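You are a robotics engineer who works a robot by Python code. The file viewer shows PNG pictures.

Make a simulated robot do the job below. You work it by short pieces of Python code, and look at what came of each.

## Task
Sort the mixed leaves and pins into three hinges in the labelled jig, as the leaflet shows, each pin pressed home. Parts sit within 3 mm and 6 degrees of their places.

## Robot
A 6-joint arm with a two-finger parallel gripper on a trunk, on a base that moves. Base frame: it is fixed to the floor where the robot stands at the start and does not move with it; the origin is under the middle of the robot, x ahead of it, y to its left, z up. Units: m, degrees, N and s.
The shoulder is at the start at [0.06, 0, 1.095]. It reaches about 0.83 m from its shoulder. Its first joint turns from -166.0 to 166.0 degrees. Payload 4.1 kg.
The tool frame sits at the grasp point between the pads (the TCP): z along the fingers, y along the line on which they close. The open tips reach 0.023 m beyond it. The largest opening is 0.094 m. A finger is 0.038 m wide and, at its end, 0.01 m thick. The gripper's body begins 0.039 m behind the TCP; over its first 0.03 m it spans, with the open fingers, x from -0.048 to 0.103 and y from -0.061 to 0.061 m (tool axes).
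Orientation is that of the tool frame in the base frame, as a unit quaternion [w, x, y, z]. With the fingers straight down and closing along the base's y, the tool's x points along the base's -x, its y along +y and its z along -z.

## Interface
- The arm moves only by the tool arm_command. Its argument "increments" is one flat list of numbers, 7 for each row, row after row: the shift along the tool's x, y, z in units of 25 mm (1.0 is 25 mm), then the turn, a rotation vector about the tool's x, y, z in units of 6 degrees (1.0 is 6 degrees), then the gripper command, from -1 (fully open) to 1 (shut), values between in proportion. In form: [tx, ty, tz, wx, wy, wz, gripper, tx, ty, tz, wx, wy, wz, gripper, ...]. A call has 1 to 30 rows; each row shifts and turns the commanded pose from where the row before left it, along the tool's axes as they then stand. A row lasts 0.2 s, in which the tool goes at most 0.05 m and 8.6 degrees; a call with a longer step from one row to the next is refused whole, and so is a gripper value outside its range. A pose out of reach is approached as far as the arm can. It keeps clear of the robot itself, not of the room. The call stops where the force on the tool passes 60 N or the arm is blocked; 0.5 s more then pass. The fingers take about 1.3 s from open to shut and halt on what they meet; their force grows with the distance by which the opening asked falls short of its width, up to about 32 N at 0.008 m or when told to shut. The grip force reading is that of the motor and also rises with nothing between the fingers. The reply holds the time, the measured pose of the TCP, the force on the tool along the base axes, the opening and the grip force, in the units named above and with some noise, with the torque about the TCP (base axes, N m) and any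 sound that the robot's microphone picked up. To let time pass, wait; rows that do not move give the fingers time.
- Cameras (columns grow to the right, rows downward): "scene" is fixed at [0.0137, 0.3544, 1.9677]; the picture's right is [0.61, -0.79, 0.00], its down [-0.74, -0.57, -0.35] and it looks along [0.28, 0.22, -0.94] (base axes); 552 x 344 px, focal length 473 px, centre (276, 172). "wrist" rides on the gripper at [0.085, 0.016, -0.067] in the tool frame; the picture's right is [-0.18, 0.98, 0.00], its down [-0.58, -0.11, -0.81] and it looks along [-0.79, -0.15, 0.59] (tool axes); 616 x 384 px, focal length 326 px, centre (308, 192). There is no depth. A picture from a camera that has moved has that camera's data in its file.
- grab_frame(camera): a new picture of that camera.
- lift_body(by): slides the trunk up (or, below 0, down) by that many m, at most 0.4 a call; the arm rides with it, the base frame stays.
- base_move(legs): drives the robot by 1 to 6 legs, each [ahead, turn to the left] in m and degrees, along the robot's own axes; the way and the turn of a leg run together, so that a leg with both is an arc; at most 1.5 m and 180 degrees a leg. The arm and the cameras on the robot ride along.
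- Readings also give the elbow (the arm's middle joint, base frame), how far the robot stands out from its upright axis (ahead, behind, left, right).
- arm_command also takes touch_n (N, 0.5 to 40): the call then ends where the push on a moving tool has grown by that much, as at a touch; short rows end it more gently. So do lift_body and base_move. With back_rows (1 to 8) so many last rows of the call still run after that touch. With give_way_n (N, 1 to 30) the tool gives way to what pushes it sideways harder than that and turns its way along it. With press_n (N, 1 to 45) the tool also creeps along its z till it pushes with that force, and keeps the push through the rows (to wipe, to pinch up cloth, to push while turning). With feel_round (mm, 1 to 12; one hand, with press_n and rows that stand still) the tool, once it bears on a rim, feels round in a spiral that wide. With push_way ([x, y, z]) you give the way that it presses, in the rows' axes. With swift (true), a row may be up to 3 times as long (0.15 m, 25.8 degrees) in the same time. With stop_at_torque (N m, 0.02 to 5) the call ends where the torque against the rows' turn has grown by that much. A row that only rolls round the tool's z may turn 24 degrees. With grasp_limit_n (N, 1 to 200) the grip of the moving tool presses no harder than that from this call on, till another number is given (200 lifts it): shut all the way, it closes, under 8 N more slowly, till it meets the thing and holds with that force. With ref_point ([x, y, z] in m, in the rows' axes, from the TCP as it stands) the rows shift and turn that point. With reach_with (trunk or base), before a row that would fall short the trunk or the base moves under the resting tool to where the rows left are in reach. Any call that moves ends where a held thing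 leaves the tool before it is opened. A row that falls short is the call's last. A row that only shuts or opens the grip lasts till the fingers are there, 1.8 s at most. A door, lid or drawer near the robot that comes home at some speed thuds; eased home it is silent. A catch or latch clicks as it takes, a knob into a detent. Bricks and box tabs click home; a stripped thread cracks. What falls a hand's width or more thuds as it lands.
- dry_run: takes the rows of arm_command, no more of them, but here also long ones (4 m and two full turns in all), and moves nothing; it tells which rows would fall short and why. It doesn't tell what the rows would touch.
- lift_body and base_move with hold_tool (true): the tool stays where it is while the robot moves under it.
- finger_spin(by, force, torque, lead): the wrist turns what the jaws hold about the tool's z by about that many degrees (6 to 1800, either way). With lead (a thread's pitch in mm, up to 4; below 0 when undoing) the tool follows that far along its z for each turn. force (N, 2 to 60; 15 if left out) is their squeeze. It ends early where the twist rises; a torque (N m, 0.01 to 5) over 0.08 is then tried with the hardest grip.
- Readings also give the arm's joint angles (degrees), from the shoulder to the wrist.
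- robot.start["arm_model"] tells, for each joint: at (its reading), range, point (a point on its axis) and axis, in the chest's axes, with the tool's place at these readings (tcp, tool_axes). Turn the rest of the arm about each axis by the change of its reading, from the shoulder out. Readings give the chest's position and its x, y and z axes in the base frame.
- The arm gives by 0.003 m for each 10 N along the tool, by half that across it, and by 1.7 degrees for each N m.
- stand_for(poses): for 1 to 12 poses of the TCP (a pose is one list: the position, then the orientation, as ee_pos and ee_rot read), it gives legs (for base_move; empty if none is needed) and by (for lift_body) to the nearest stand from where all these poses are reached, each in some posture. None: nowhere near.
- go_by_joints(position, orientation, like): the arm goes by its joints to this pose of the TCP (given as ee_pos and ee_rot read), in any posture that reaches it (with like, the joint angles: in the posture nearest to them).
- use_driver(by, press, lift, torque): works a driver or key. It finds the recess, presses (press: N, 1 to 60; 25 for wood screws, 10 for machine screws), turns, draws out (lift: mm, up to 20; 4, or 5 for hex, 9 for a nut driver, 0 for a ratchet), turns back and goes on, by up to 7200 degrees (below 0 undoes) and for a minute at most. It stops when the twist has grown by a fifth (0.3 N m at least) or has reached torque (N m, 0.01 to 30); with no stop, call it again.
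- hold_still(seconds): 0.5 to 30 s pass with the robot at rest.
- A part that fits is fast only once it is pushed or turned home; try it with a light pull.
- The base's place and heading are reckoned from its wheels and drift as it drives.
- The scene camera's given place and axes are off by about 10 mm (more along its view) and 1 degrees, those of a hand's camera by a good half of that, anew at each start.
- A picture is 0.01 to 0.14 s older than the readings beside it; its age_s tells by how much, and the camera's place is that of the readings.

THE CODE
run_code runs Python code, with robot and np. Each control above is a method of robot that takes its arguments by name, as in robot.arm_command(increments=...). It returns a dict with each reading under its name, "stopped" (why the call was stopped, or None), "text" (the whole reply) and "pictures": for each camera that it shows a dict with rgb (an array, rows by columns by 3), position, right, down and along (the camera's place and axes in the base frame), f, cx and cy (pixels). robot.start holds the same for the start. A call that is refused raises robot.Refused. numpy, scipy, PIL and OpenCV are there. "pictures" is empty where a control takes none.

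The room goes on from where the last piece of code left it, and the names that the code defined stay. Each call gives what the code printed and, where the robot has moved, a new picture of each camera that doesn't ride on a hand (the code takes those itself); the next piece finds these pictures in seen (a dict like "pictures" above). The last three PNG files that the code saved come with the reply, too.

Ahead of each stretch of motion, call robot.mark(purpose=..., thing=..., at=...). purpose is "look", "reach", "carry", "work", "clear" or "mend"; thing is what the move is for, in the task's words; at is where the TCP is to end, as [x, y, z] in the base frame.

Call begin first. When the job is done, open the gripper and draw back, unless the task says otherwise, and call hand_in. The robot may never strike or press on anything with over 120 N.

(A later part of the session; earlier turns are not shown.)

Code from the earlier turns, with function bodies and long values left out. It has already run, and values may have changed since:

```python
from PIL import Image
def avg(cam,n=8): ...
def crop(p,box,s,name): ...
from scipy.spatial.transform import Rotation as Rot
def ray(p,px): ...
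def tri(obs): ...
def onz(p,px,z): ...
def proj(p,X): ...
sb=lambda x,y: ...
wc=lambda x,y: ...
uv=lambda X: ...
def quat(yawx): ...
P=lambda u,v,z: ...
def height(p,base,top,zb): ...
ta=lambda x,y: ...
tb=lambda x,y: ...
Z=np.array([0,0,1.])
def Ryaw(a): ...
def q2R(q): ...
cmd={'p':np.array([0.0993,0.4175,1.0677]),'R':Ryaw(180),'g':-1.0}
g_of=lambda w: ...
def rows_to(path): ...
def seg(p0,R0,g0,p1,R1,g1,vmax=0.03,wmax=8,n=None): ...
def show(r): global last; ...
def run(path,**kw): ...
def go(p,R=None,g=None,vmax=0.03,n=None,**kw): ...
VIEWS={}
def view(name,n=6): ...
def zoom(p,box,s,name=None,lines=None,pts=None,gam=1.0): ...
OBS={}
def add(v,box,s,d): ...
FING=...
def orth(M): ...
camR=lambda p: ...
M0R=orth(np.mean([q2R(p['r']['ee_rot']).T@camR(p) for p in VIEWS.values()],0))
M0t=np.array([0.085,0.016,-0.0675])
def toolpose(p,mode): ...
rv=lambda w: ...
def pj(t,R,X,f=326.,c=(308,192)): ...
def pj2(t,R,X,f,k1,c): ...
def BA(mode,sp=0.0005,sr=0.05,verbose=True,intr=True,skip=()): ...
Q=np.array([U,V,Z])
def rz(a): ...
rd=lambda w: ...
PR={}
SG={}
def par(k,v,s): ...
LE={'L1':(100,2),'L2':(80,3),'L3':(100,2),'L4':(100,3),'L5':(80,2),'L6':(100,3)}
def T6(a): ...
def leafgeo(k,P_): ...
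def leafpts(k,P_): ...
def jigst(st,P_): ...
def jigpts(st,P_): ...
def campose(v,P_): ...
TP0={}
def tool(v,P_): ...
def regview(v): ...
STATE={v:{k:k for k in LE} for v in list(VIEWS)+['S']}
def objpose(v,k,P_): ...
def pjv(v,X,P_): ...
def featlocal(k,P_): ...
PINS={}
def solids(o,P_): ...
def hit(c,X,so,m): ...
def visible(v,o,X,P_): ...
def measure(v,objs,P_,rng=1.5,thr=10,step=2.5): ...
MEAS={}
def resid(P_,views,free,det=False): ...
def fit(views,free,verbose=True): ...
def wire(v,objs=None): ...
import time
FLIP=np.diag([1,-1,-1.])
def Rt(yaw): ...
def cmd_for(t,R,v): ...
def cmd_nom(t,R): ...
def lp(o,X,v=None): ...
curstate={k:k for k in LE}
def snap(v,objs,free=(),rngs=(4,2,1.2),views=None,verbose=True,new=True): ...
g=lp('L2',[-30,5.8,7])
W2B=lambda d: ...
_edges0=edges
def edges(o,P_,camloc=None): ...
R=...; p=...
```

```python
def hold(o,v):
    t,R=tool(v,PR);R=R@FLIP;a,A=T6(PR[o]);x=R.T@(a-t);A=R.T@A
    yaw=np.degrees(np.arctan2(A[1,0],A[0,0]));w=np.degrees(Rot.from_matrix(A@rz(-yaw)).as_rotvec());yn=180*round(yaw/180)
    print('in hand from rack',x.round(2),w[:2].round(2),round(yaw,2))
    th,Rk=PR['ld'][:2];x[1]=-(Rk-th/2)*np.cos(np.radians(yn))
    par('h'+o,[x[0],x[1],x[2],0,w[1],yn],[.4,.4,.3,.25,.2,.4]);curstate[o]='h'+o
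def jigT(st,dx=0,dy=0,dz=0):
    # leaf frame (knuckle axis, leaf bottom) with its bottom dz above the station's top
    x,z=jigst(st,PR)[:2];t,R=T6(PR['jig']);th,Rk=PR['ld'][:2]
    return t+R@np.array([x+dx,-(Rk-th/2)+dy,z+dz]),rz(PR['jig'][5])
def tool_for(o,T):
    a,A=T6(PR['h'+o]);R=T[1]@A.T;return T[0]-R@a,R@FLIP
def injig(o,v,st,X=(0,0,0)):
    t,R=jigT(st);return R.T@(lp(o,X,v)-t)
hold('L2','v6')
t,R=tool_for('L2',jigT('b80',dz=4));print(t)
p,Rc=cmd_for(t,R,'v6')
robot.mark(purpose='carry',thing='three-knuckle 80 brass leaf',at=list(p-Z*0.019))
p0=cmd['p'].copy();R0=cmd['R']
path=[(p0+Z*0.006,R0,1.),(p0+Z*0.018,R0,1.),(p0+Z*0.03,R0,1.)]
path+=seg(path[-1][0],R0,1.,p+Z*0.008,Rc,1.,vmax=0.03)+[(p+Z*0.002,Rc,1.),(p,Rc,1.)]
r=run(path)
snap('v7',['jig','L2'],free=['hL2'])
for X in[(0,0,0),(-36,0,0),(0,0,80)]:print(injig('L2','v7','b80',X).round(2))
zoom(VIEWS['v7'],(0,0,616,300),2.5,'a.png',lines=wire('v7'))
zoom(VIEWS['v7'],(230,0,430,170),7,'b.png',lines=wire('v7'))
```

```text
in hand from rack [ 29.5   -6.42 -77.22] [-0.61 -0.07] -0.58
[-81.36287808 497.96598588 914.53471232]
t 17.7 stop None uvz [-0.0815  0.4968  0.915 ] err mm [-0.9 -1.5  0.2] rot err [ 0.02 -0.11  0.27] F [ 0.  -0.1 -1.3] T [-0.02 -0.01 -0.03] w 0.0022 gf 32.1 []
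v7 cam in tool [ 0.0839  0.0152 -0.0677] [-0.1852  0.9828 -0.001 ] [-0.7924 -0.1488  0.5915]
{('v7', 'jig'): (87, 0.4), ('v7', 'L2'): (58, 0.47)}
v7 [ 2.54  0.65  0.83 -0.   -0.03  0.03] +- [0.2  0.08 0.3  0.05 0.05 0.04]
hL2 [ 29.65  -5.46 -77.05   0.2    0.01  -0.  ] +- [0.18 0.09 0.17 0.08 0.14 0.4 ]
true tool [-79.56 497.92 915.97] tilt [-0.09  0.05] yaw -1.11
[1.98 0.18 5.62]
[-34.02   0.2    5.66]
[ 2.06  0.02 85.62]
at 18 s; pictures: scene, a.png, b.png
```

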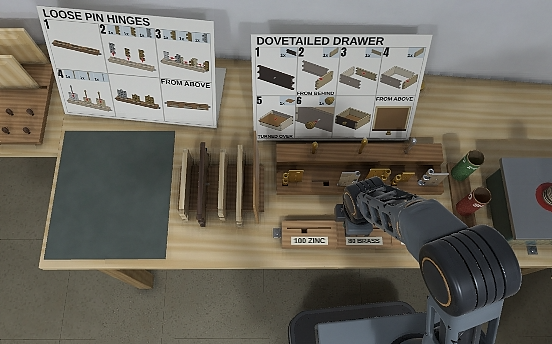

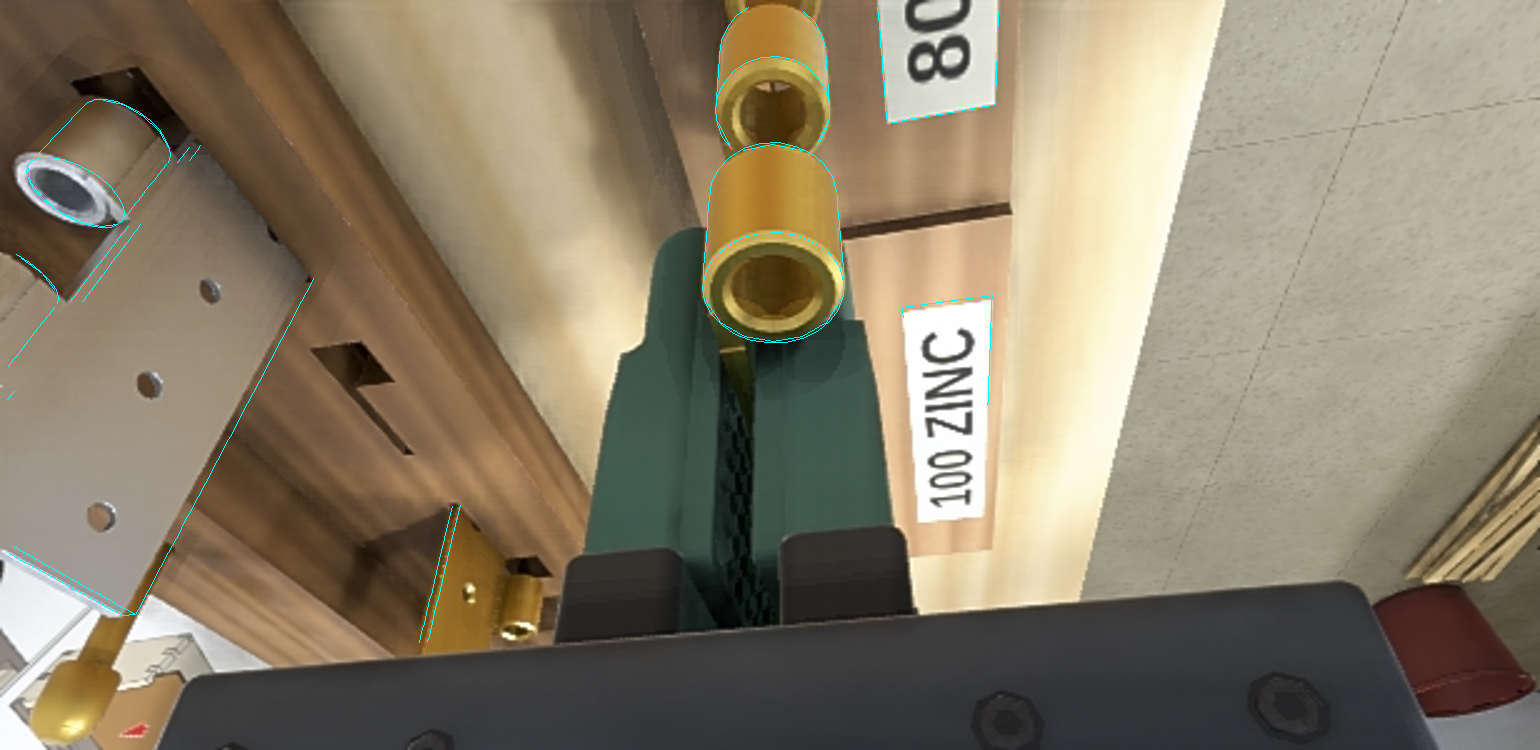

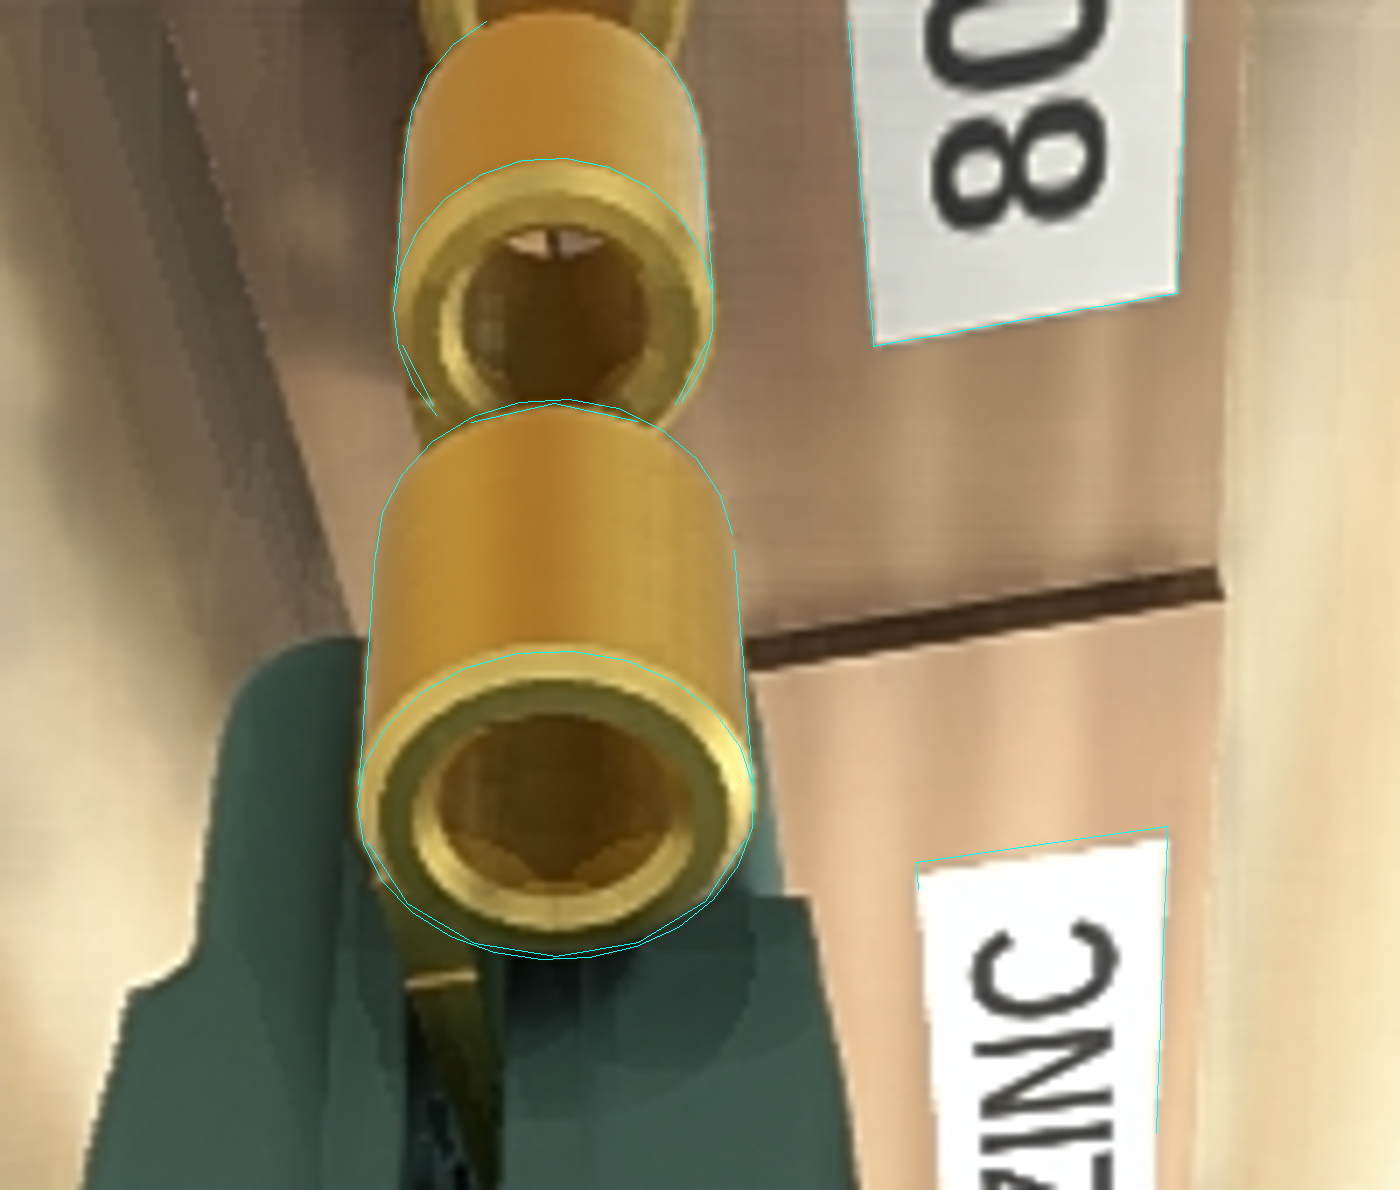

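```python
par('js',[0,0,0,0,0,0,0,0],1.5) # station shifts z,b100 ; label shifts z,b100 ; label half-len z,b100; 
par('kd',[1.0,4.9,0.9],[.3,.5,.5])
par('ld',[2.55,7.05,36.2,42,7.0,.2],[.2,.2,.5,.5,.7,.2])
par('rk',[-124.6,617.3,832.5,0,0,-1.1],[2,2,2,.05,.05,.5])
_jigst0=jigst
def jigst(st,P_):
    a=list(_jigst0(st,P_));a[0]+={'z':P_['js'][0],'b80':0,'b100':P_['js'][1]}[st];return tuple(a)
def jigpts(st,P_):
    x,z,a,b,pw,pf,sw=jigst(st,P_);lc,lh,lb,lf,bl,bb,bf=P_['jl'];pit=P_['jd'][0];js=P_['js']
    dl,dh,dx={'z':(js[2],js[4],js[0]),'b80':(0,0,0),'b100':(js[3],js[5],js[1])}[st];lc=lc+dl-dx;lh=lh+dh;bl=bl-dx
    d=dict(slot_l=(-a,0),slot_r=(b,0),pk_fl=(-pw,-pf),pk_fr=(pw,-pf),pk_bl=(-pw,-sw),pk_br=(pw,-sw),lab_fl=(lc-lh,lf),lab_fr=(lc+lh,lf),lab_bl=(lc-lh,lb),lab_br=(lc+lh,lb),blk_bl=(bl,bb),blk_fl=(bl,bf),blk_br=(bl+pit,bb),blk_fr=(bl+pit,bf),
      s_lb=(-a,sw),s_lf=(-a,-sw),s_rb=(b,sw),s_rf=(b,-sw))
    return {k:np.array([x+p[0],p[1],z+(js[6] if 'lab' in k else 0)]) for k,p in d.items()}
SG['js'][0][6]=.3;SG['js'][1][6]=.3
def edges(o,P_,camloc=None):
    if o in PINS: return np.array(pinedges(o,P_,camloc),float)
    E=_edges0(o,P_,camloc)
    if o=='jig':
        X=[]
        for st in('z','b80','b100'):
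            d=jigpts(st,P_);X+=[(d['blk_bl'],d['blk_br']),(d['blk_fl'],d['blk_fr'])]
            if st!='b80':X+=[(d['blk_bl'],d['blk_fl']),(d['blk_br'],d['blk_fr'])]
        E=np.concatenate([E,np.array(X)])
    if o in LE:
        H,n,t,R,W,gi,s,kn=leafgeo(o,P_);ch,rf,db=P_['kd'];a0=np.arctan2(camloc[1],camloc[0]);X=[]
        def arc(r,z,a1,a2,n):
            an=a0+np.radians(np.linspace(a1,a2,n+1));r=r*(1+(an[1]-an[0])**2/12)
            C=np.c_[r*np.cos(an),r*np.sin(an),z+0*an];return np.stack([C[:-1],C[1:]],1)
        for z0,z1 in kn: X+=[arc(R-ch,z1,0,360,16),arc(rf,z1,0,360,12),arc(R,z1-ch,-68,68,6),arc(R,z0+ch,-68,68,6)]
        E=np.concatenate([E]+X)
    return E
def solids(o,P_,_s=solids):
    out=_s(o,P_)
    if o in LE: out=[('c',s[1],s[2]+1,s[3]-1) if s[0]=='c' else s for s in out]
    return out
def deps(v):
    d={v,'jig','jd','jl','js'}
    if v!='S':d.add('mount')
    os_=set(MEAS.get(v,{}))|{k.split('_')[0] for k in OBS.get(v,{})}
    for o in os_:
        if o in STATE[v]: d|={STATE[v][o]}|({'ld','kd'} if o in LE else {'pd'})
    return d
def fit(views,free,verbose=True,iters=6):
    free=list(dict.fromkeys(free));n=[len(PR[k]) for k in free];sl=np.r_[0,np.cumsum(n)];N=sl[-1]
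    def rview(v):
        if v=='F':
            fg=PR['fing'];m=PR['mount'];fp=np.array([[fg[0] if a=='n' else fg[1],sg*(w*500+fg[3]),fg[2]] for a,sg,w,_ in FING])
            return (pj(M0t*1000+m[:3],M0R@rd(m[3:]),fp)-np.array([f[3] for f in FING])).ravel()/0.5
        o=resid(PR,[v],[v],True);return np.concatenate(list(o.values())) if o else np.zeros(0)
    for it in range(iters):
        sg=np.concatenate([SG[k][1] for k in free]);A=np.diag(1/sg**2);b=-np.concatenate([PR[k]-SG[k][0] for k in free])/sg**2
        Js=[];rs=[]
        for v in list(views)+(['F'] if 'mount' in free else []):
            r=rview(v);J=np.zeros((len(r),N));dp={'mount','fing'} if v=='F' else deps(v)
            for i,k in enumerate(free):
                if k in dp:
                    for j in range(n[i]):
                        PR[k][j]+=1e-4;J[:,sl[i]+j]=(rview(v)-r)/1e-4;PR[k][j]-=1e-4
            Js.append(J);rs.append(r)
        J=np.vstack(Js);r=np.concatenate(rs);dx=np.zeros(N)
        for k_ in range(12):
            w=1/(1+(r+J@dx)**2/2) if (k_>0 or it>0) else 1/(1+r*r/50)
            Hh=A+J.T@(J*w[:,None]);dx=np.linalg.solve(Hh,b-J.T@(w*r))
        for i,k in enumerate(free):PR[k]=PR[k]+dx[sl[i]:sl[i+1]]
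        if np.abs(dx).max()<0.3 : break
    sd=np.sqrt(np.diag(np.linalg.inv(Hh)))
    if verbose:
        print({k[0]+':'+k[1]:(len(r),round(float(np.sqrt(np.median(r**2))),2)) for k,r in resid(PR,views,free[:1] if free[0]!='mount' else free[1:2],True).items()})
        for i,k in enumerate(free):print(k,PR[k].round(2),'+-',sd[sl[i]:sl[i+1]].round(2))
def tool(v,P_):
    if v not in TP0:
        t,R=toolpose(VIEWS[v],'ee');t2,_=toolpose(VIEWS[v],'cam');TP0[v]=(Q@(t+t2+VIEWS[v]['cmd_p'])/3*1000,Q@R)
    t,R=TP0[v];a=P_[v];return t+a[:3],rd(a[3:])@R
old={v:tool(v,PR)[0] for v in VIEWS};TP0.clear()
for v in VIEWS: PR[v][:3]+=old[v]-tool(v,PR)[0];SG[v][1][:3]=.5
def wire(v,objs=None):
    Ls=[];c=campose(v,PR)[0]
    for o in objs or ['jig']+list(STATE[v]):
        t,R=objpose(v,o,PR);E=edges(o,PR,(c-t)@R);Xs=[];br=[]
        for a,b in E:
            n=max(2,int(np.linalg.norm(b-a)/1.5));Xs.append((a+(b-a)*np.linspace(0,1,n)[:,None])@R.T+t);br+=[True]*(n-1)+[False]
        X=np.vstack(Xs);ok=visible(v,o,X,PR);px=pjv(v,X,PR)
        Ls+=[(px[i],px[i+1]) for i in range(len(X)-1) if br[i] and ok[i] and ok[i+1]]
    return Ls
STATE['v6']['L2']='hL2'
add('v7',(0,0),2.5,dict(z_lab_br=(902,314),z_lab_fr=(992,300),z_lab_bl=(918,522),z_lab_fl=(984,517),z_blk_fl=(992,549),z_blk_fr=(1012,214),L3_k1=(68,191),L1_k1=(518,628)))
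GL=['mount','fing','jig','jd','jl','js','ld','kd']
vs=['v1','v2','v3','v4','v5','v6','v7']
t0=time.time()
for rg in(2.5,1.5,1.0):
    for v in vs: MEAS[v]=measure(v,['jig']+list(LE),PR,rng=min(rg,1.2) if v in('v1','v2','v3') else rg)
    fit(vs+['S'],GL+list(LE)+['hL2']+vs+['S'],rg==1.0)
print(time.time()-t0)
for X in[(0,0,0),(-36,0,0),(0,0,80)]:print(injig('L2','v7','b80',X).round(2))
zoom(VIEWS['v7'],(0,0,430,270),3.6,'a.png',lines=wire('v7'))
zoom(VIEWS['v5'],(230,0,616,270),4,'b.png',lines=wire('v5'))
```

```text
{'v1:pt': (74, 0.63), 'v1:jig': (472, 0.24), 'v1:L1': (21, 0.17), 'v1:L2': (39, 0.29), 'v1:L3': (44, 0.73), 'v1:L4': (27, 0.78), 'v1:L5': (9, 0.24), 'v1:L6': (1, 0.15), 'v2:pt': (60, 0.47), 'v2:jig': (486, 0.34), 'v2:L1': (83, 0.4), 'v2:L2': (57, 0.34), 'v2:L3': (84, 0.59), 'v2:L4': (13, 0.64), 'v2:L5': (4, 0.55), 'v2:L6': (61, 0.21), 'v3:pt': (24, 1.26), 'v3:jig': (36, 0.67), 'v3:L1': (96, 0.46), 'v3:L2': (106, 0.4), 'v3:L3': (165, 0.21), 'v3:L4': (5, 0.57), 'v4:pt': (24, 0.71), 'v4:jig': (289, 0.28), 'v4:L1': (158, 0.39), 'v4:L2': (45, 1.02), 'v5:jig': (253, 0.13), 'v5:L1': (86, 0.32), 'v5:L2': (196, 0.29), 'v5:L3': (95, 0.3), 'v6:jig': (260, 0.16), 'v6:L2': (151, 0.25), 'v6:L3': (10, 0.8), 'v7:pt': (16, 0.99), 'v7:jig': (273, 0.43), 'v7:L1': (40, 0.92), 'v7:L2': (179, 0.24), 'v7:L3': (70, 0.77), 'S:pt': (68, 0.43)}
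mount [-0.83 -0.16  0.78 -0.14 -0.25  0.1 ] +- [0.29 0.19 0.31 0.04 0.07 0.06]
fing [ 19.84 -16.17  23.35   0.74] +- [0.41 0.59 0.5  0.18]
jig [-52.57 496.98 833.36   0.1   -0.02  -1.12] +- [0.32 0.29 0.38 0.04 0.03 0.09]
jd [135.34   3.89  37.02  60.1   43.16  66.04   7.46  13.29   1.7 ] +- [0.16 0.06 0.24 0.27 0.14 0.23 0.05 0.06 0.01]
jl [ 12.41  45.15 -21.79 -42.26 -55.67  19.24 -45.97] +- [0.2  0.19 0.04 0.06 0.12 0.03 0.06]
js [ 0.14 -0.04 -0.48 -0.07  0.11  0.66  0.47  0.  ] +- [0.12 0.17 0.19 0.38 0.19 0.37 0.04 1.5 ]
ld [ 2.72  7.24 36.27 42.19  7.14  0.21] +- [0.01 0.02 0.09 0.07 0.07 0.03]
kd [0.83 5.14 0.9 ] +- [0.01 0.02 0.5 ]
L1 [-231.18  620.4   817.79    1.65   -0.34   -0.9 ] +- [0.31 0.26 0.37 0.06 0.09 0.12]
L2 [-125.02  617.99  818.06   -0.26   -0.13   -1.06] +- [0.32 0.25 0.35 0.07 0.08 0.11]
L3 [-55.09 616.89 817.92  -1.65   0.02 178.7 ] +- [0.35 0.31 0.35 0.1  0.07 0.15]
L4 [ 15.06 615.01 816.55  -0.06   0.02  -1.38] +- [0.69 0.85 0.75 0.53 0.33 0.74]
L5 [ 48.56 613.92 817.02   1.18   0.19  -0.56] +- [0.97 1.1  0.87 0.71 0.46 0.85]
L6 [117.83 611.91 819.09  -0.05   0.16 179.73] +- [0.92 0.83 0.62 0.3  0.33 0.3 ]
hL2 [ 29.83  -5.66 -77.11  -0.03  -0.16   0.  ] +- [0.27 0.13 0.27 0.06 0.09 0.4 ]
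v1 [-0.17  0.01 -0.39 -0.03  0.04  0.02] +- [0.39 0.36 0.31 0.04 0.04 0.03]
v2 [-0.15 -0.1   0.34 -0.   -0.05 -0.02] +- [0.27 0.28 0.23 0.05 0.04 0.03]
v3 [-0.67  0.71  0.07 -0.02  0.01  0.04] +- [0.23 0.24 0.22 0.04 0.04 0.03]
v4 [-0.47 -0.39 -0.44 -0.09  0.02 -0.03] +- [0.26 0.23 0.22 0.04 0.04 0.03]
v5 [-0.41 -0.04  0.02  0.01  0.06 -0.02] +- [0.24 0.22 0.22 0.04 0.03 0.03]
v6 [ 0.74  0.21  0.07 -0.02 -0.07  0.01] +- [0.26 0.22 0.25 0.04 0.03 0.03]
v7 [ 1.4  -0.4   0.52  0.08  0.03  0.  ] +- [0.25 0.26 0.22 0.04 0.04 0.03]
S [-0.33 -4.34 18.11 -0.3   0.85  1.24] +- [7.97 9.16 3.67 0.45 0.4  0.11]
27.613078832626343
[ 2.04 -0.12  5.04]
[-33.96  -0.11   5.  ]
[ 1.97 -0.07 85.04]
at 18 s; pictures: a.png, b.png
```

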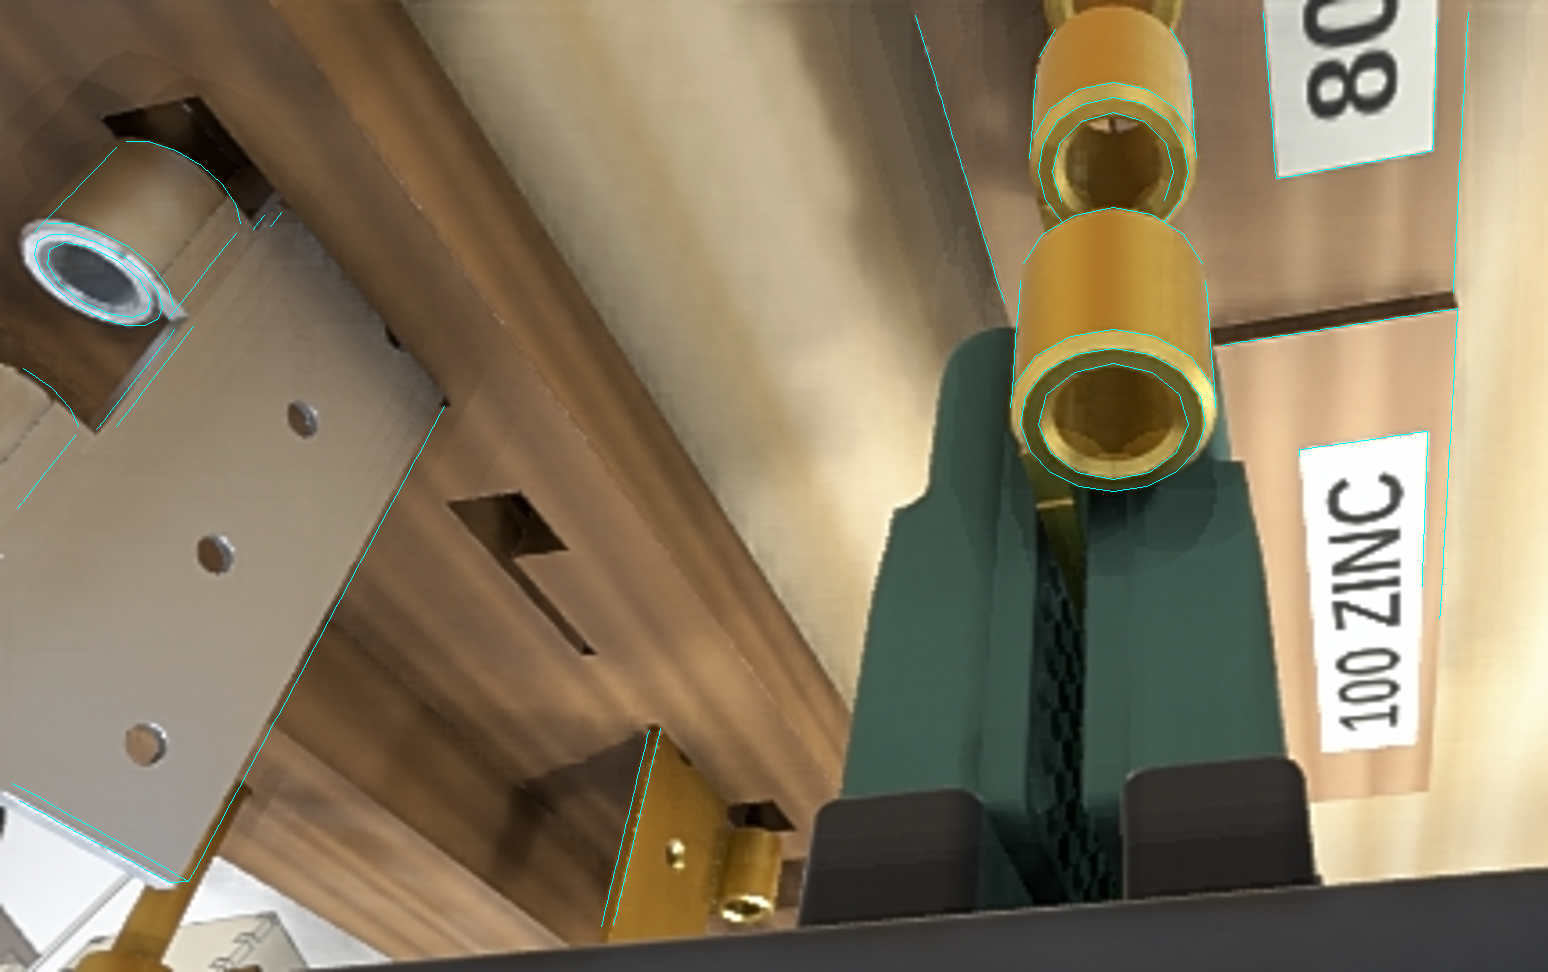

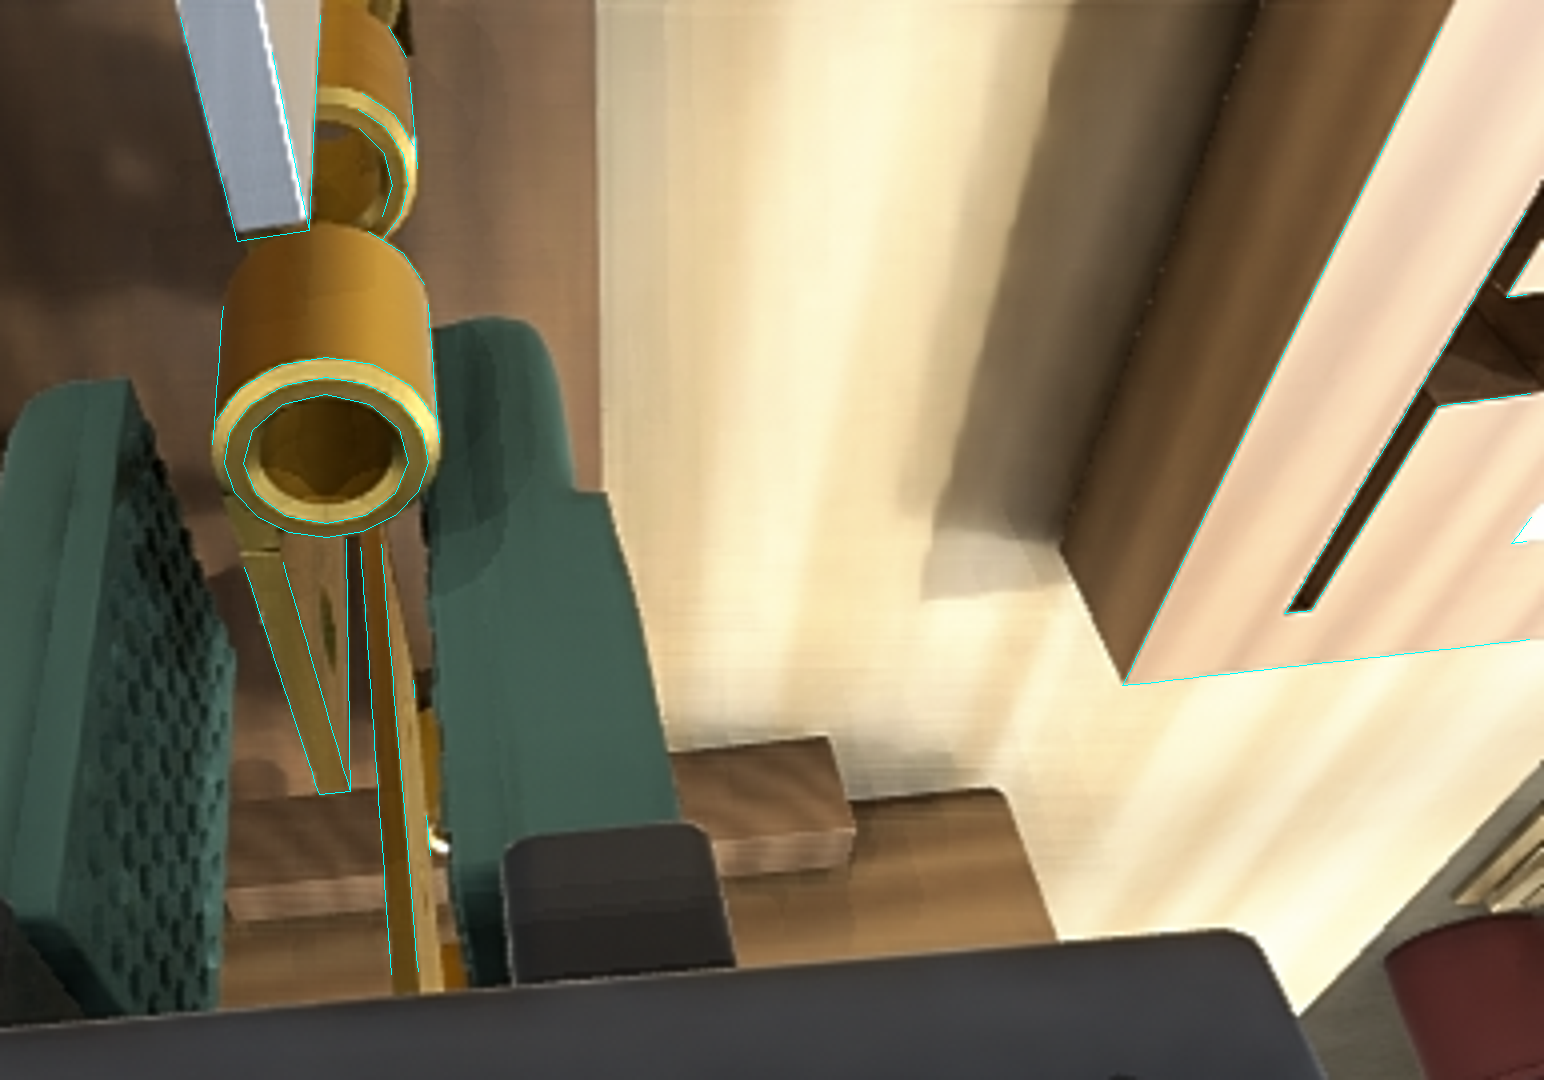

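```python
def J2B(d): return W2B(rz(PR['jig'][5])@np.array(d,float))
r=go(cmd['p']+J2B([-1.95,0.1,-3.2]),n=2)
snap('v8',['jig','L1','L2','L3'],rngs=(2.5,1.5,1))
for X in[(0,0,0),(-36,0,0),(0,0,80)]:print(injig('L2','v8','b80',X).round(2))
```

```text
t 18.4 stop None uvz [-0.0831  0.4979  0.9109] err mm [-0.5 -0.5 -0.7] rot err [ 0.02 -0.11  0.17] F [-0.1  0.4 -1. ] T [-0.    0.01 -0.02] w 0.0022 gf 32.2 []
v8 cam in tool [ 0.0861  0.0157 -0.0671] [-0.1835  0.983   0.0003] [-0.7929 -0.1481  0.5911]
{'v8:jig': (268, 0.58), 'v8:L1': (38, 1.11), 'v8:L2': (178, 0.22), 'v8:L3': (158, 0.32)}
v8 [-0.48 -0.96  0.53 -0.11 -0.13  0.06] +- [0.05 0.05 0.04 0.03 0.04 0.02]
true tool [-83.05 497.21 911.57] tilt [-0.11 -0.05] yaw -1.08
[-0.58 -0.28  1.15]
[-36.58  -0.31   1.02]
[-0.87 -0.09 81.15]
at 18 s; pictures: scene
```

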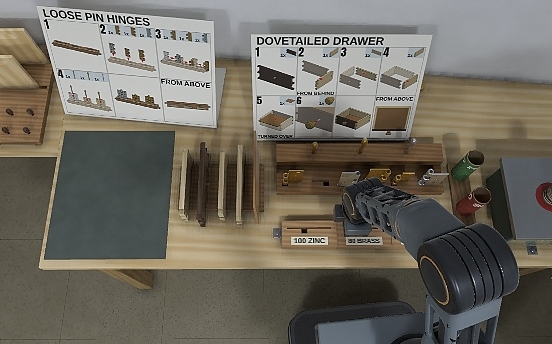

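```python
for v in('v7','v8'):
    for objs in(['jig'],['L1','L3'],['jig','L1','L3']):
        sv=dict(OBS);o7=OBS.pop(v,None)
        snap(v,objs,new=False,rngs=(1.5,1.2),verbose=False);print(v,objs,PR[v].round(2),injig('L2',v,'b80').round(2))
        if o7:OBS[v]=o7
vs=['v1','v2','v3','v4','v5','v6','v7','v8']
for rg in(2.5,1.5,1.0):
    for v in vs: MEAS[v]=measure(v,['jig']+list(LE),PR,rng=min(rg,1.2) if v in('v1','v2','v3') else rg)
    fit(vs+['S'],GL+list(LE)+['hL2']+vs+['S'],rg==1.0)
for v in('v7','v8'):print(injig('L2',v,'b80').round(2))
zoom(VIEWS['v8'],(0,0,430,270),3.6,'a.png',lines=wire('v8'))
```

```text
true tool [-80.45 497.37 915.28] tilt [-0.11  0.07] yaw -1.15
v7 ['jig'] [ 1.16 -0.24  0.25 -0.03  0.   -0.01] [ 1.85 -0.11  4.8 ]
true tool [-80.97 496.49 916.08] tilt [-0.09  0.08] yaw -1.34
v7 ['L1', 'L3'] [ 0.64 -1.13  1.05 -0.    0.01 -0.2 ] [ 1.31 -1.07  5.58]
true tool [-81.33 497.44 915.01] tilt [-0.16  0.01] yaw -1.16
v7 ['jig', 'L1', 'L3'] [ 0.28 -0.18 -0.02 -0.07 -0.06 -0.02] [ 1.05 -0.13  4.56]
true tool [-82.34 497.12 912.12] tilt [-0.05  0.09] yaw -1.17
v8 ['jig'] [ 0.22 -1.05  1.07 -0.04  0.01 -0.03] [-0.07 -0.32  1.62]
true tool [-82.99 496.37 912.53] tilt [-0.    0.11] yaw -1.38
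v8 ['L1', 'L3'] [-0.42 -1.81  1.49 -0.    0.03 -0.24] [-0.75 -1.15  2.01]
true tool [-83.12 497.17 911.7 ] tilt [-0.09 -0.02] yaw -1.14
v8 ['jig', 'L1', 'L3'] [-0.55 -1.    0.66 -0.08 -0.1   0.  ] [-0.7  -0.32  1.26]
{'v1:pt': (74, 0.59), 'v1:jig': (475, 0.27), 'v1:L1': (21, 0.13), 'v1:L2': (42, 0.51), 'v1:L3': (43, 0.53), 'v1:L4': (27, 0.78), 'v1:L5': (9, 0.22), 'v1:L6': (1, 0.12), 'v2:pt': (60, 0.47), 'v2:jig': (485, 0.34), 'v2:L1': (81, 0.37), 'v2:L2': (57, 0.36), 'v2:L3': (86, 0.48), 'v2:L4': (13, 0.6), 'v2:L5': (4, 0.52), 'v2:L6': (61, 0.24), 'v3:pt': (24, 1.38), 'v3:jig': (36, 0.42), 'v3:L1': (96, 0.48), 'v3:L2': (108, 0.4), 'v3:L3': (163, 0.28), 'v3:L4': (6, 0.28), 'v4:pt': (24, 0.72), 'v4:jig': (288, 0.22), 'v4:L1': (160, 0.3), 'v4:L2': (46, 0.91), 'v5:jig': (253, 0.13), 'v5:L1': (88, 0.33), 'v5:L2': (199, 0.29), 'v5:L3': (96, 0.27), 'v6:jig': (260, 0.18), 'v6:L2': (156, 0.24), 'v6:L3': (14, 0.45), 'v7:pt': (16, 0.99), 'v7:jig': (271, 0.43), 'v7:L1': (39, 0.26), 'v7:L2': (179, 0.23), 'v7:L3': (174, 0.24), 'v8:jig': (267, 0.37), 'v8:L1': (42, 0.19), 'v8:L2': (176, 0.23), 'v8:L3': (172, 0.24), 'S:pt': (68, 0.39)}
mount [-1.61 -0.3   0.99 -0.07 -0.2   0.08] +- [0.28 0.19 0.3  0.04 0.07 0.06]
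fing [ 19.23 -16.73  23.52   0.67] +- [0.4  0.58 0.49 0.19]
jig [-52.8  497.33 833.51   0.06  -0.01  -1.09] +- [0.3  0.27 0.36 0.04 0.03 0.08]
jd [134.93   4.    36.95  59.94  42.99  65.95   7.44  13.24   1.69] +- [0.14 0.05 0.24 0.27 0.14 0.23 0.04 0.06 0.01]
jl [ 12.17  45.21 -21.71 -41.94 -55.6   19.15 -45.59] +- [0.2  0.18 0.03 0.05 0.12 0.03 0.05]
js [-0.04 -0.1  -0.34  0.07 -0.03  0.42  0.43  0.  ] +- [0.12 0.17 0.18 0.38 0.18 0.37 0.04 1.5 ]
ld [ 2.57  7.2  36.05 42.07  7.    0.2 ] +- [0.01 0.01 0.08 0.05 0.04 0.02]
kd [0.83 5.11 0.9 ] +- [0.01 0.02 0.5 ]
L1 [-231.32  620.1   818.14    1.66   -0.12   -0.87] +- [0.31 0.25 0.36 0.06 0.09 0.11]
L2 [-125.28  617.92  818.42   -0.21   -0.1    -0.79] +- [0.31 0.24 0.34 0.07 0.08 0.11]
L3 [-55.32 616.69 818.07  -1.8    0.03 178.69] +- [0.33 0.28 0.34 0.08 0.06 0.12]
L4 [ 14.63 615.36 816.42   0.07   0.06  -1.24] +- [0.68 0.84 0.75 0.52 0.32 0.74]
L5 [ 48.13 614.11 816.9    1.15   0.17  -0.76] +- [0.96 1.1  0.87 0.71 0.46 0.86]
L6 [117.25 612.23 818.87  -0.04   0.11 179.65] +- [0.9  0.81 0.62 0.29 0.33 0.29]
hL2 [ 29.29  -5.66 -77.11  -0.04  -0.13   0.  ] +- [0.25 0.12 0.27 0.05 0.07 0.4 ]
v1 [ 0.09  0.61 -0.47 -0.05  0.02 -0.01] +- [0.39 0.35 0.3  0.04 0.04 0.03]
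v2 [ 0.09 -0.15  0.35  0.02 -0.02 -0.03] +- [0.26 0.27 0.22 0.04 0.04 0.03]
v3 [-0.26  0.44  0.31  0.01  0.02  0.04] +- [0.22 0.23 0.21 0.04 0.04 0.03]
v4 [-0.51 -0.59 -0.54 -0.04  0.02 -0.02] +- [0.25 0.22 0.22 0.04 0.04 0.03]
v5 [-0.27 -0.19  0.22  0.04  0.07 -0.01] +- [0.23 0.21 0.21 0.04 0.03 0.03]
v6 [ 0.71  0.11  0.23 -0.02 -0.08  0.05] +- [0.24 0.21 0.24 0.04 0.03 0.03]
v7 [ 0.69  0.17 -0.27  0.01 -0.01  0.01] +- [0.23 0.23 0.2  0.04 0.04 0.03]
v8 [-0.28 -0.6   0.51 -0.03 -0.01 -0.04] +- [0.23 0.23 0.2  0.04 0.04 0.03]
S [ 0.16 -5.05 14.65 -0.21  0.84  1.22] +- [7.92 9.1  3.61 0.45 0.4  0.11]
[1.07 0.05 4.12]
[-0.86 -0.17  0.9 ]
at 18 s; pictures: a.png
```

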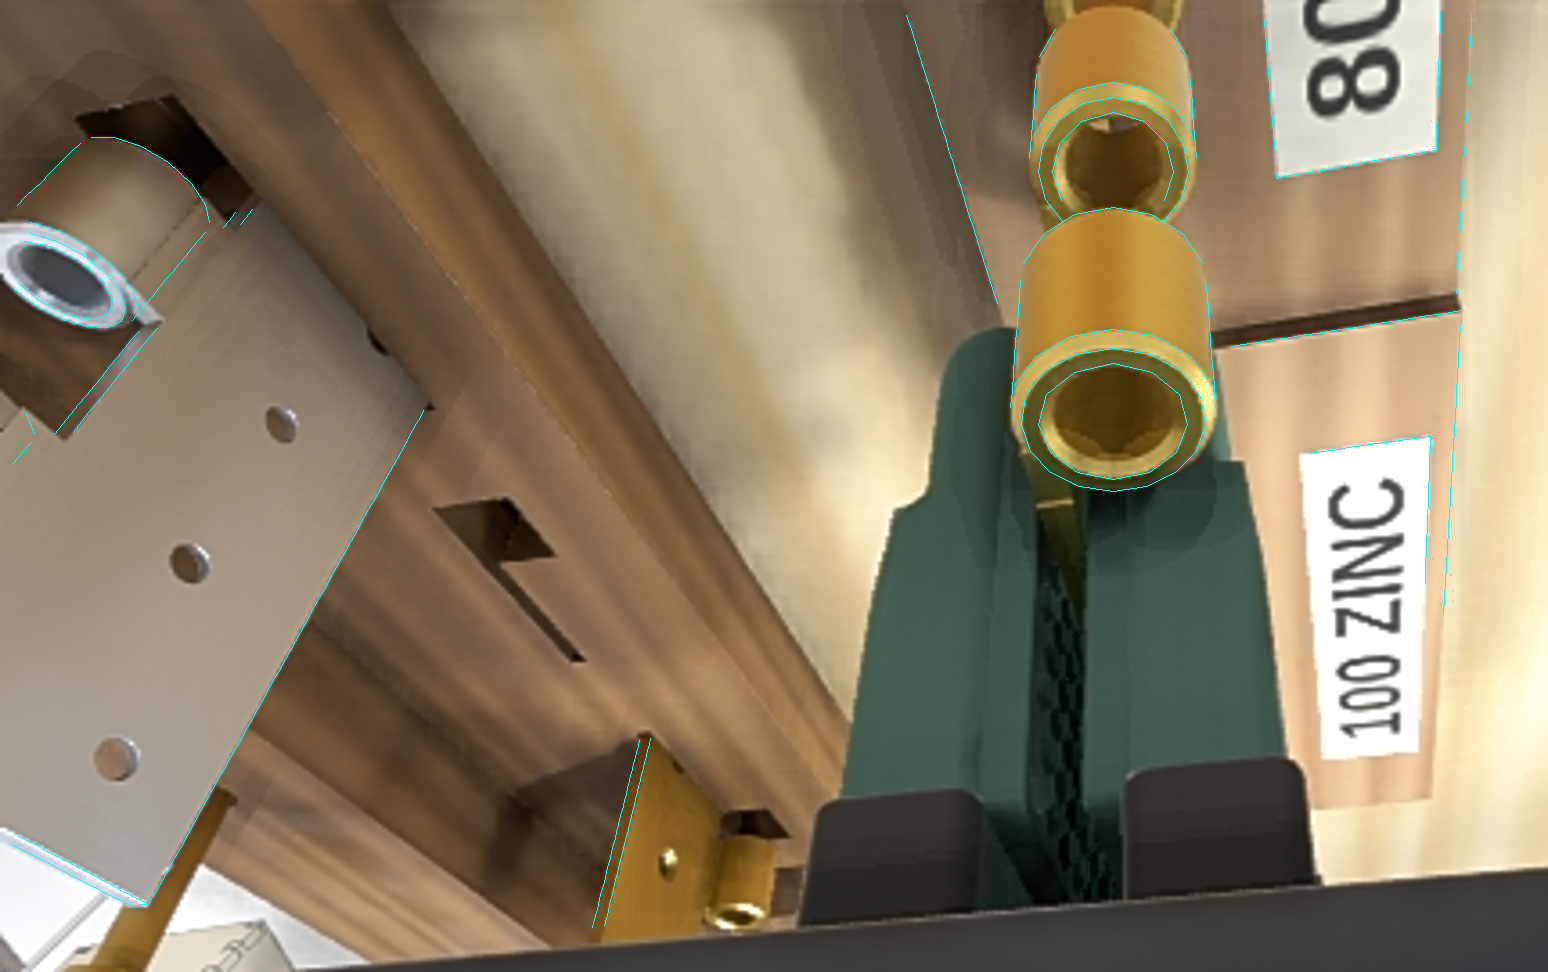

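```python
SG['jd'][0][:6]=[135,4,37,60,43,66];SG['jd'][1][:6]=.05
SG['ld'][0][:]=[2.55,7.2,36,42,7,.2];SG['ld'][1][:]=[.03,.03,.05,.05,.05,.03]
SG['js'][1][:4]=.05
p0=cmd['p']+J2B([0.75,0.15,0]);R0=cmd['R']
path=[(p0,R0,1.),(p0-Z*0.001,R0,1.),(p0-Z*0.0025,R0,1.)]+seg(p0-Z*0.0025,R0,1.,p0-Z*0.018,R0,1.,vmax=0.003)
r=run(path,touch_n=5)
print(r['text'])
```

```text
t 19.9 stop stopped in row 5: the force on the tool changed by as much as was asked; the commanded pose now lies on the row's line, as far along as the tool got uvz [-0.0833  0.4965  0.9095] err mm [-1.4 -2.  15.9] rot err [-0.03 -0.26  0.17] F [-0.3  0.3  0.4] T [ 0.03 -0.04  0.  ] w 0.0022 gf 31.9 []
time: 19.9
ee_pos: [0.3424, 0.3691, 0.9095]
ee_rot: [0.001, 0.893, -0.45, 0.001]
force: [0.1, 0.4, 0.4]
torque: [-0.01, -0.05, 0.0]
width: 0.0022
grasp_force: 31.9
joint angles: [-14.3, 23.6, 0.0, 128.1, -0.3, 28.4, -70.1]
elbow: [0.2385, 0.2077, 1.3683]
joints allow a turn about the tool's z of: [240.0, -100.0]
trunk travel left (down, up): [-0.525, 0.065]
robot x, y, heading: [0.102, 0.0384, 42.1]
stands out: [0.451, 0.263, 0.293, 0.268]
chest position: [0.1042, 0.0391, 1.0939]
chest axes: [[0.7447, 0.6674, 0.0], [-0.6674, 0.7447, -0.0001], [0.0, 0.0001, 1.0]]
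stopped in row 5: the force on the tool changed by as much as was asked; the commanded pose now lies on the row's line, as far along as the tool got
at 20 s; pictures: scene
```

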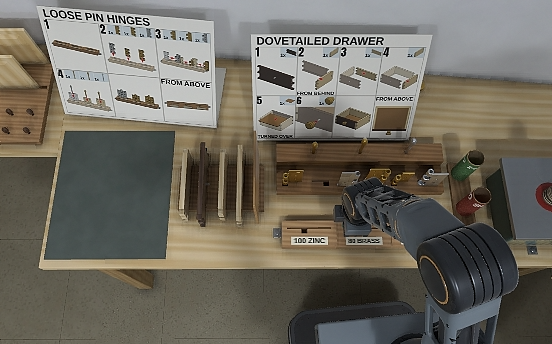

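```python
cmd['p']=p0-Z*0.0015
snap('v9',['jig','L1','L2','L3'],free=['hL2'],rngs=(2.5,1.5,1))
for X in[(0,0,0),(-36,0,0),(0,0,80)]:print(injig('L2','v9','b80',X).round(2))
print(Q@cmd['p']*1000)
im1=zoom(VIEWS['v8'],(270,0,350,80),9);im2=zoom(VIEWS['v9'],(270,0,350,80),9)
o=Image.new('RGB',(1440,720));o.paste(im1,(0,0));o.paste(im2,(720,0));o.save('a.png')
crop(avg('scene',6),(330,200,410,260),14,'b.png')
```

```text
v9 cam in tool [ 0.0859  0.0142 -0.0676] [-0.1836  0.983   0.0007] [-0.7924 -0.1484  0.5916]
{'v9:jig': (266, 0.4), 'v9:L1': (39, 0.21), 'v9:L2': (176, 0.21), 'v9:L3': (169, 0.21)}
v9 [-0.29 -0.16  0.68 -0.04  0.01  0.  ] +- [0.05 0.05 0.04 0.03 0.04 0.02]
hL2 [ 29.31  -5.7  -77.06  -0.07  -0.12  -0.  ] +- [0.07 0.06 0.12 0.05 0.07 0.4 ]
true tool [-82.79 497.65 910.42] tilt [-0.09 -0.1 ] yaw -1.15
[-0.56 -0.18 -0.08]
[-36.55  -0.14  -0.22]
[-0.86  0.04 79.92]
[-81.85136371 498.57515923 910.10040124]
at 20 s; pictures: a.png, b.png
```

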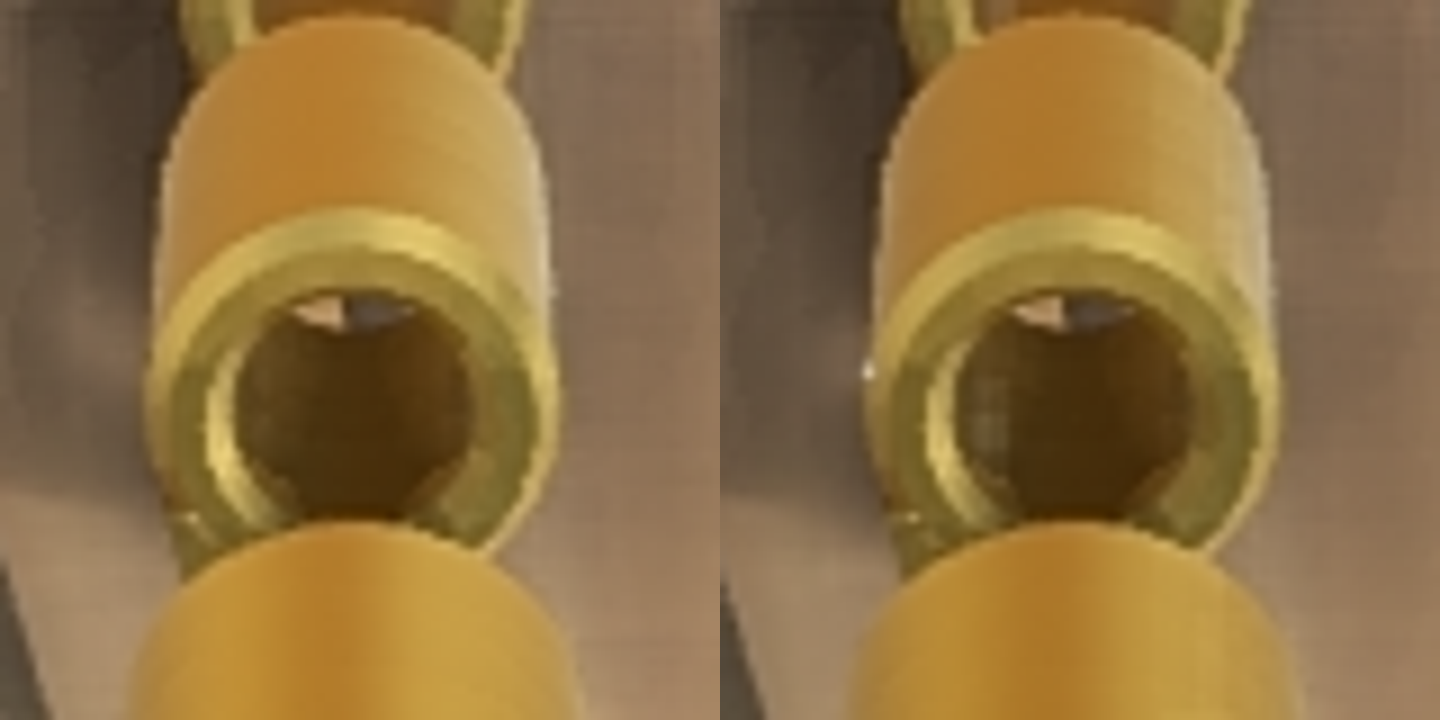

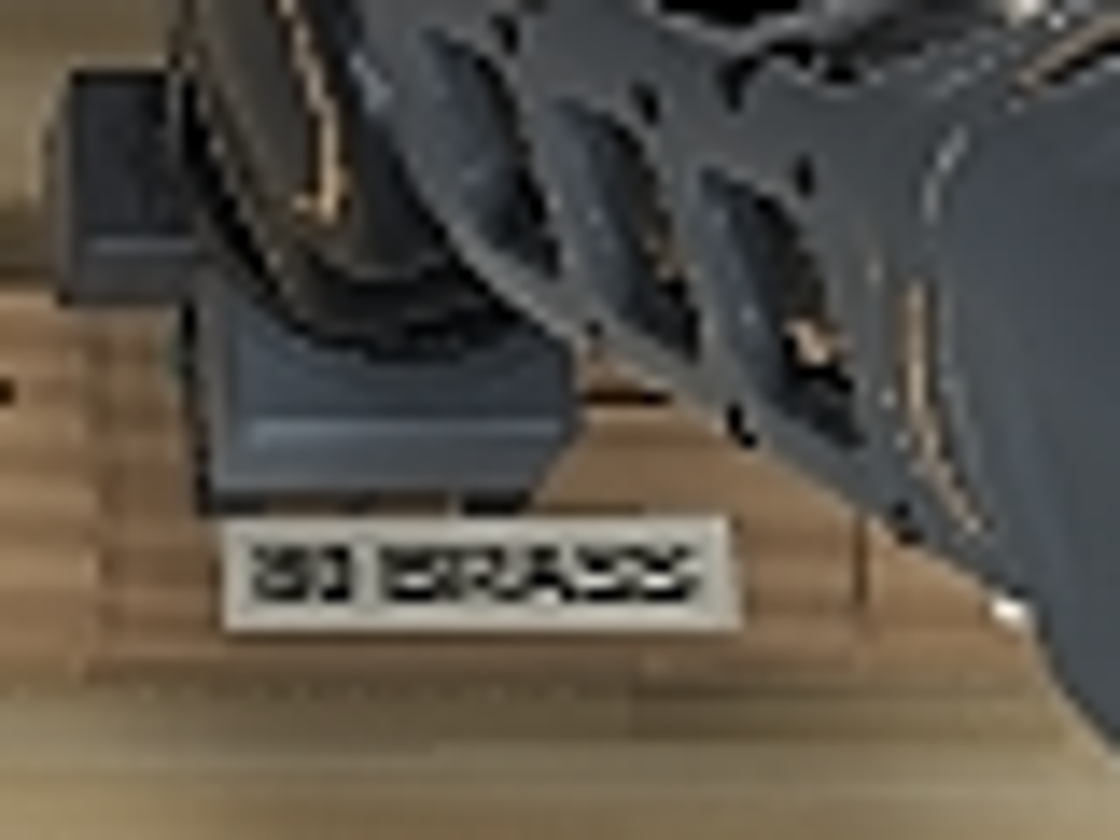

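```python
p0=cmd['p']+J2B([0.6,0.25,0.3]);R0=cmd['R']
path=[(p0,R0,1.),(p0,R0,1.),(p0-Z*0.001,R0,1.),(p0-Z*0.0025,R0,1.)]+seg(p0-Z*0.0025,R0,1.,p0-Z*0.017,R0,1.,vmax=0.003)
r=run(path,touch_n=6)
```

```text
t 21.5 stop stopped in row 6: the force on the tool changed by as much as was asked; the commanded pose now lies on the row's line, as far along as the tool got uvz [-0.0829  0.4981  0.91  ] err mm [-1.6 -0.7 16.6] rot err [-0.08  0.1   0.17] F [0.1 0.2 1. ] T [-0.02  0.    0.  ] w 0.0022 gf 32.1 []
at 22 s; pictures: scene
```

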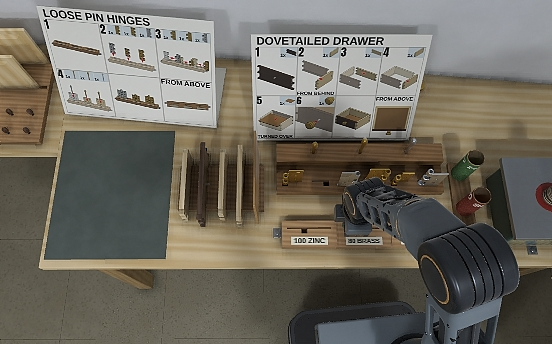

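```python
cmd['p']=p0-Z*0.0003
snap('v10',['jig','L1','L2','L3'],free=['hL2'],rngs=(2.5,1.5,1))
for X in[(0,0,0),(-36,0,0),(0,0,80)]:print(injig('L2','v10','b80',X).round(2))
print(Q@cmd['p']*1000)
o=Image.new('RGB',(1440,720))
for i,v in enumerate(['v7','v8','v9','v10']):
    o.paste(zoom(VIEWS[v],(294,24,324,44),24,gam=.7),(720*(i%2),360*(i//2)))
o.save('a.png')
for v in ['v7','v8','v9','v10']:
    c,R,f,cc=campose(v,PR);tj,Rj=jigT('b80')
    for px in[(308,34.5)]:
        d=R@np.array([(px[0]-308)/326,(px[1]-192)/326,1]);X=c+d*(tj[2]-c[2])/d[2];print(v,(Rj.T@(X-tj)).round(2))
```

```text
v10 cam in tool [ 0.0855  0.0153 -0.067 ] [-0.1849  0.9828  0.002 ] [-0.7936 -0.1505  0.5894]
{'v10:jig': (277, 0.37), 'v10:L1': (40, 0.32), 'v10:L2': (175, 0.2), 'v10:L3': (179, 0.24)}
v10 [ 0.15 -0.36  0.8  -0.04  0.04  0.04] +- [0.05 0.04 0.04 0.03 0.04 0.02]
hL2 [ 29.33  -5.74 -76.99  -0.1   -0.1    0.  ] +- [0.07 0.05 0.12 0.05 0.07 0.4 ]
true tool [-82.09 498.34 910.76] tilt [-0.02  0.43] yaw -1.19
[-0.56  0.54  0.04]
[-36.56   0.59   0.25]
[-0.11  0.71 80.04]
[-81.24669712 498.81365097 910.10040124]
v7 [-21.86   4.9    0.  ]
v8 [-22.11   4.37   0.  ]
v9 [-21.25   4.28   0.  ]
v10 [-21.41   5.07   0.  ]
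at 22 s; pictures: a.png
```

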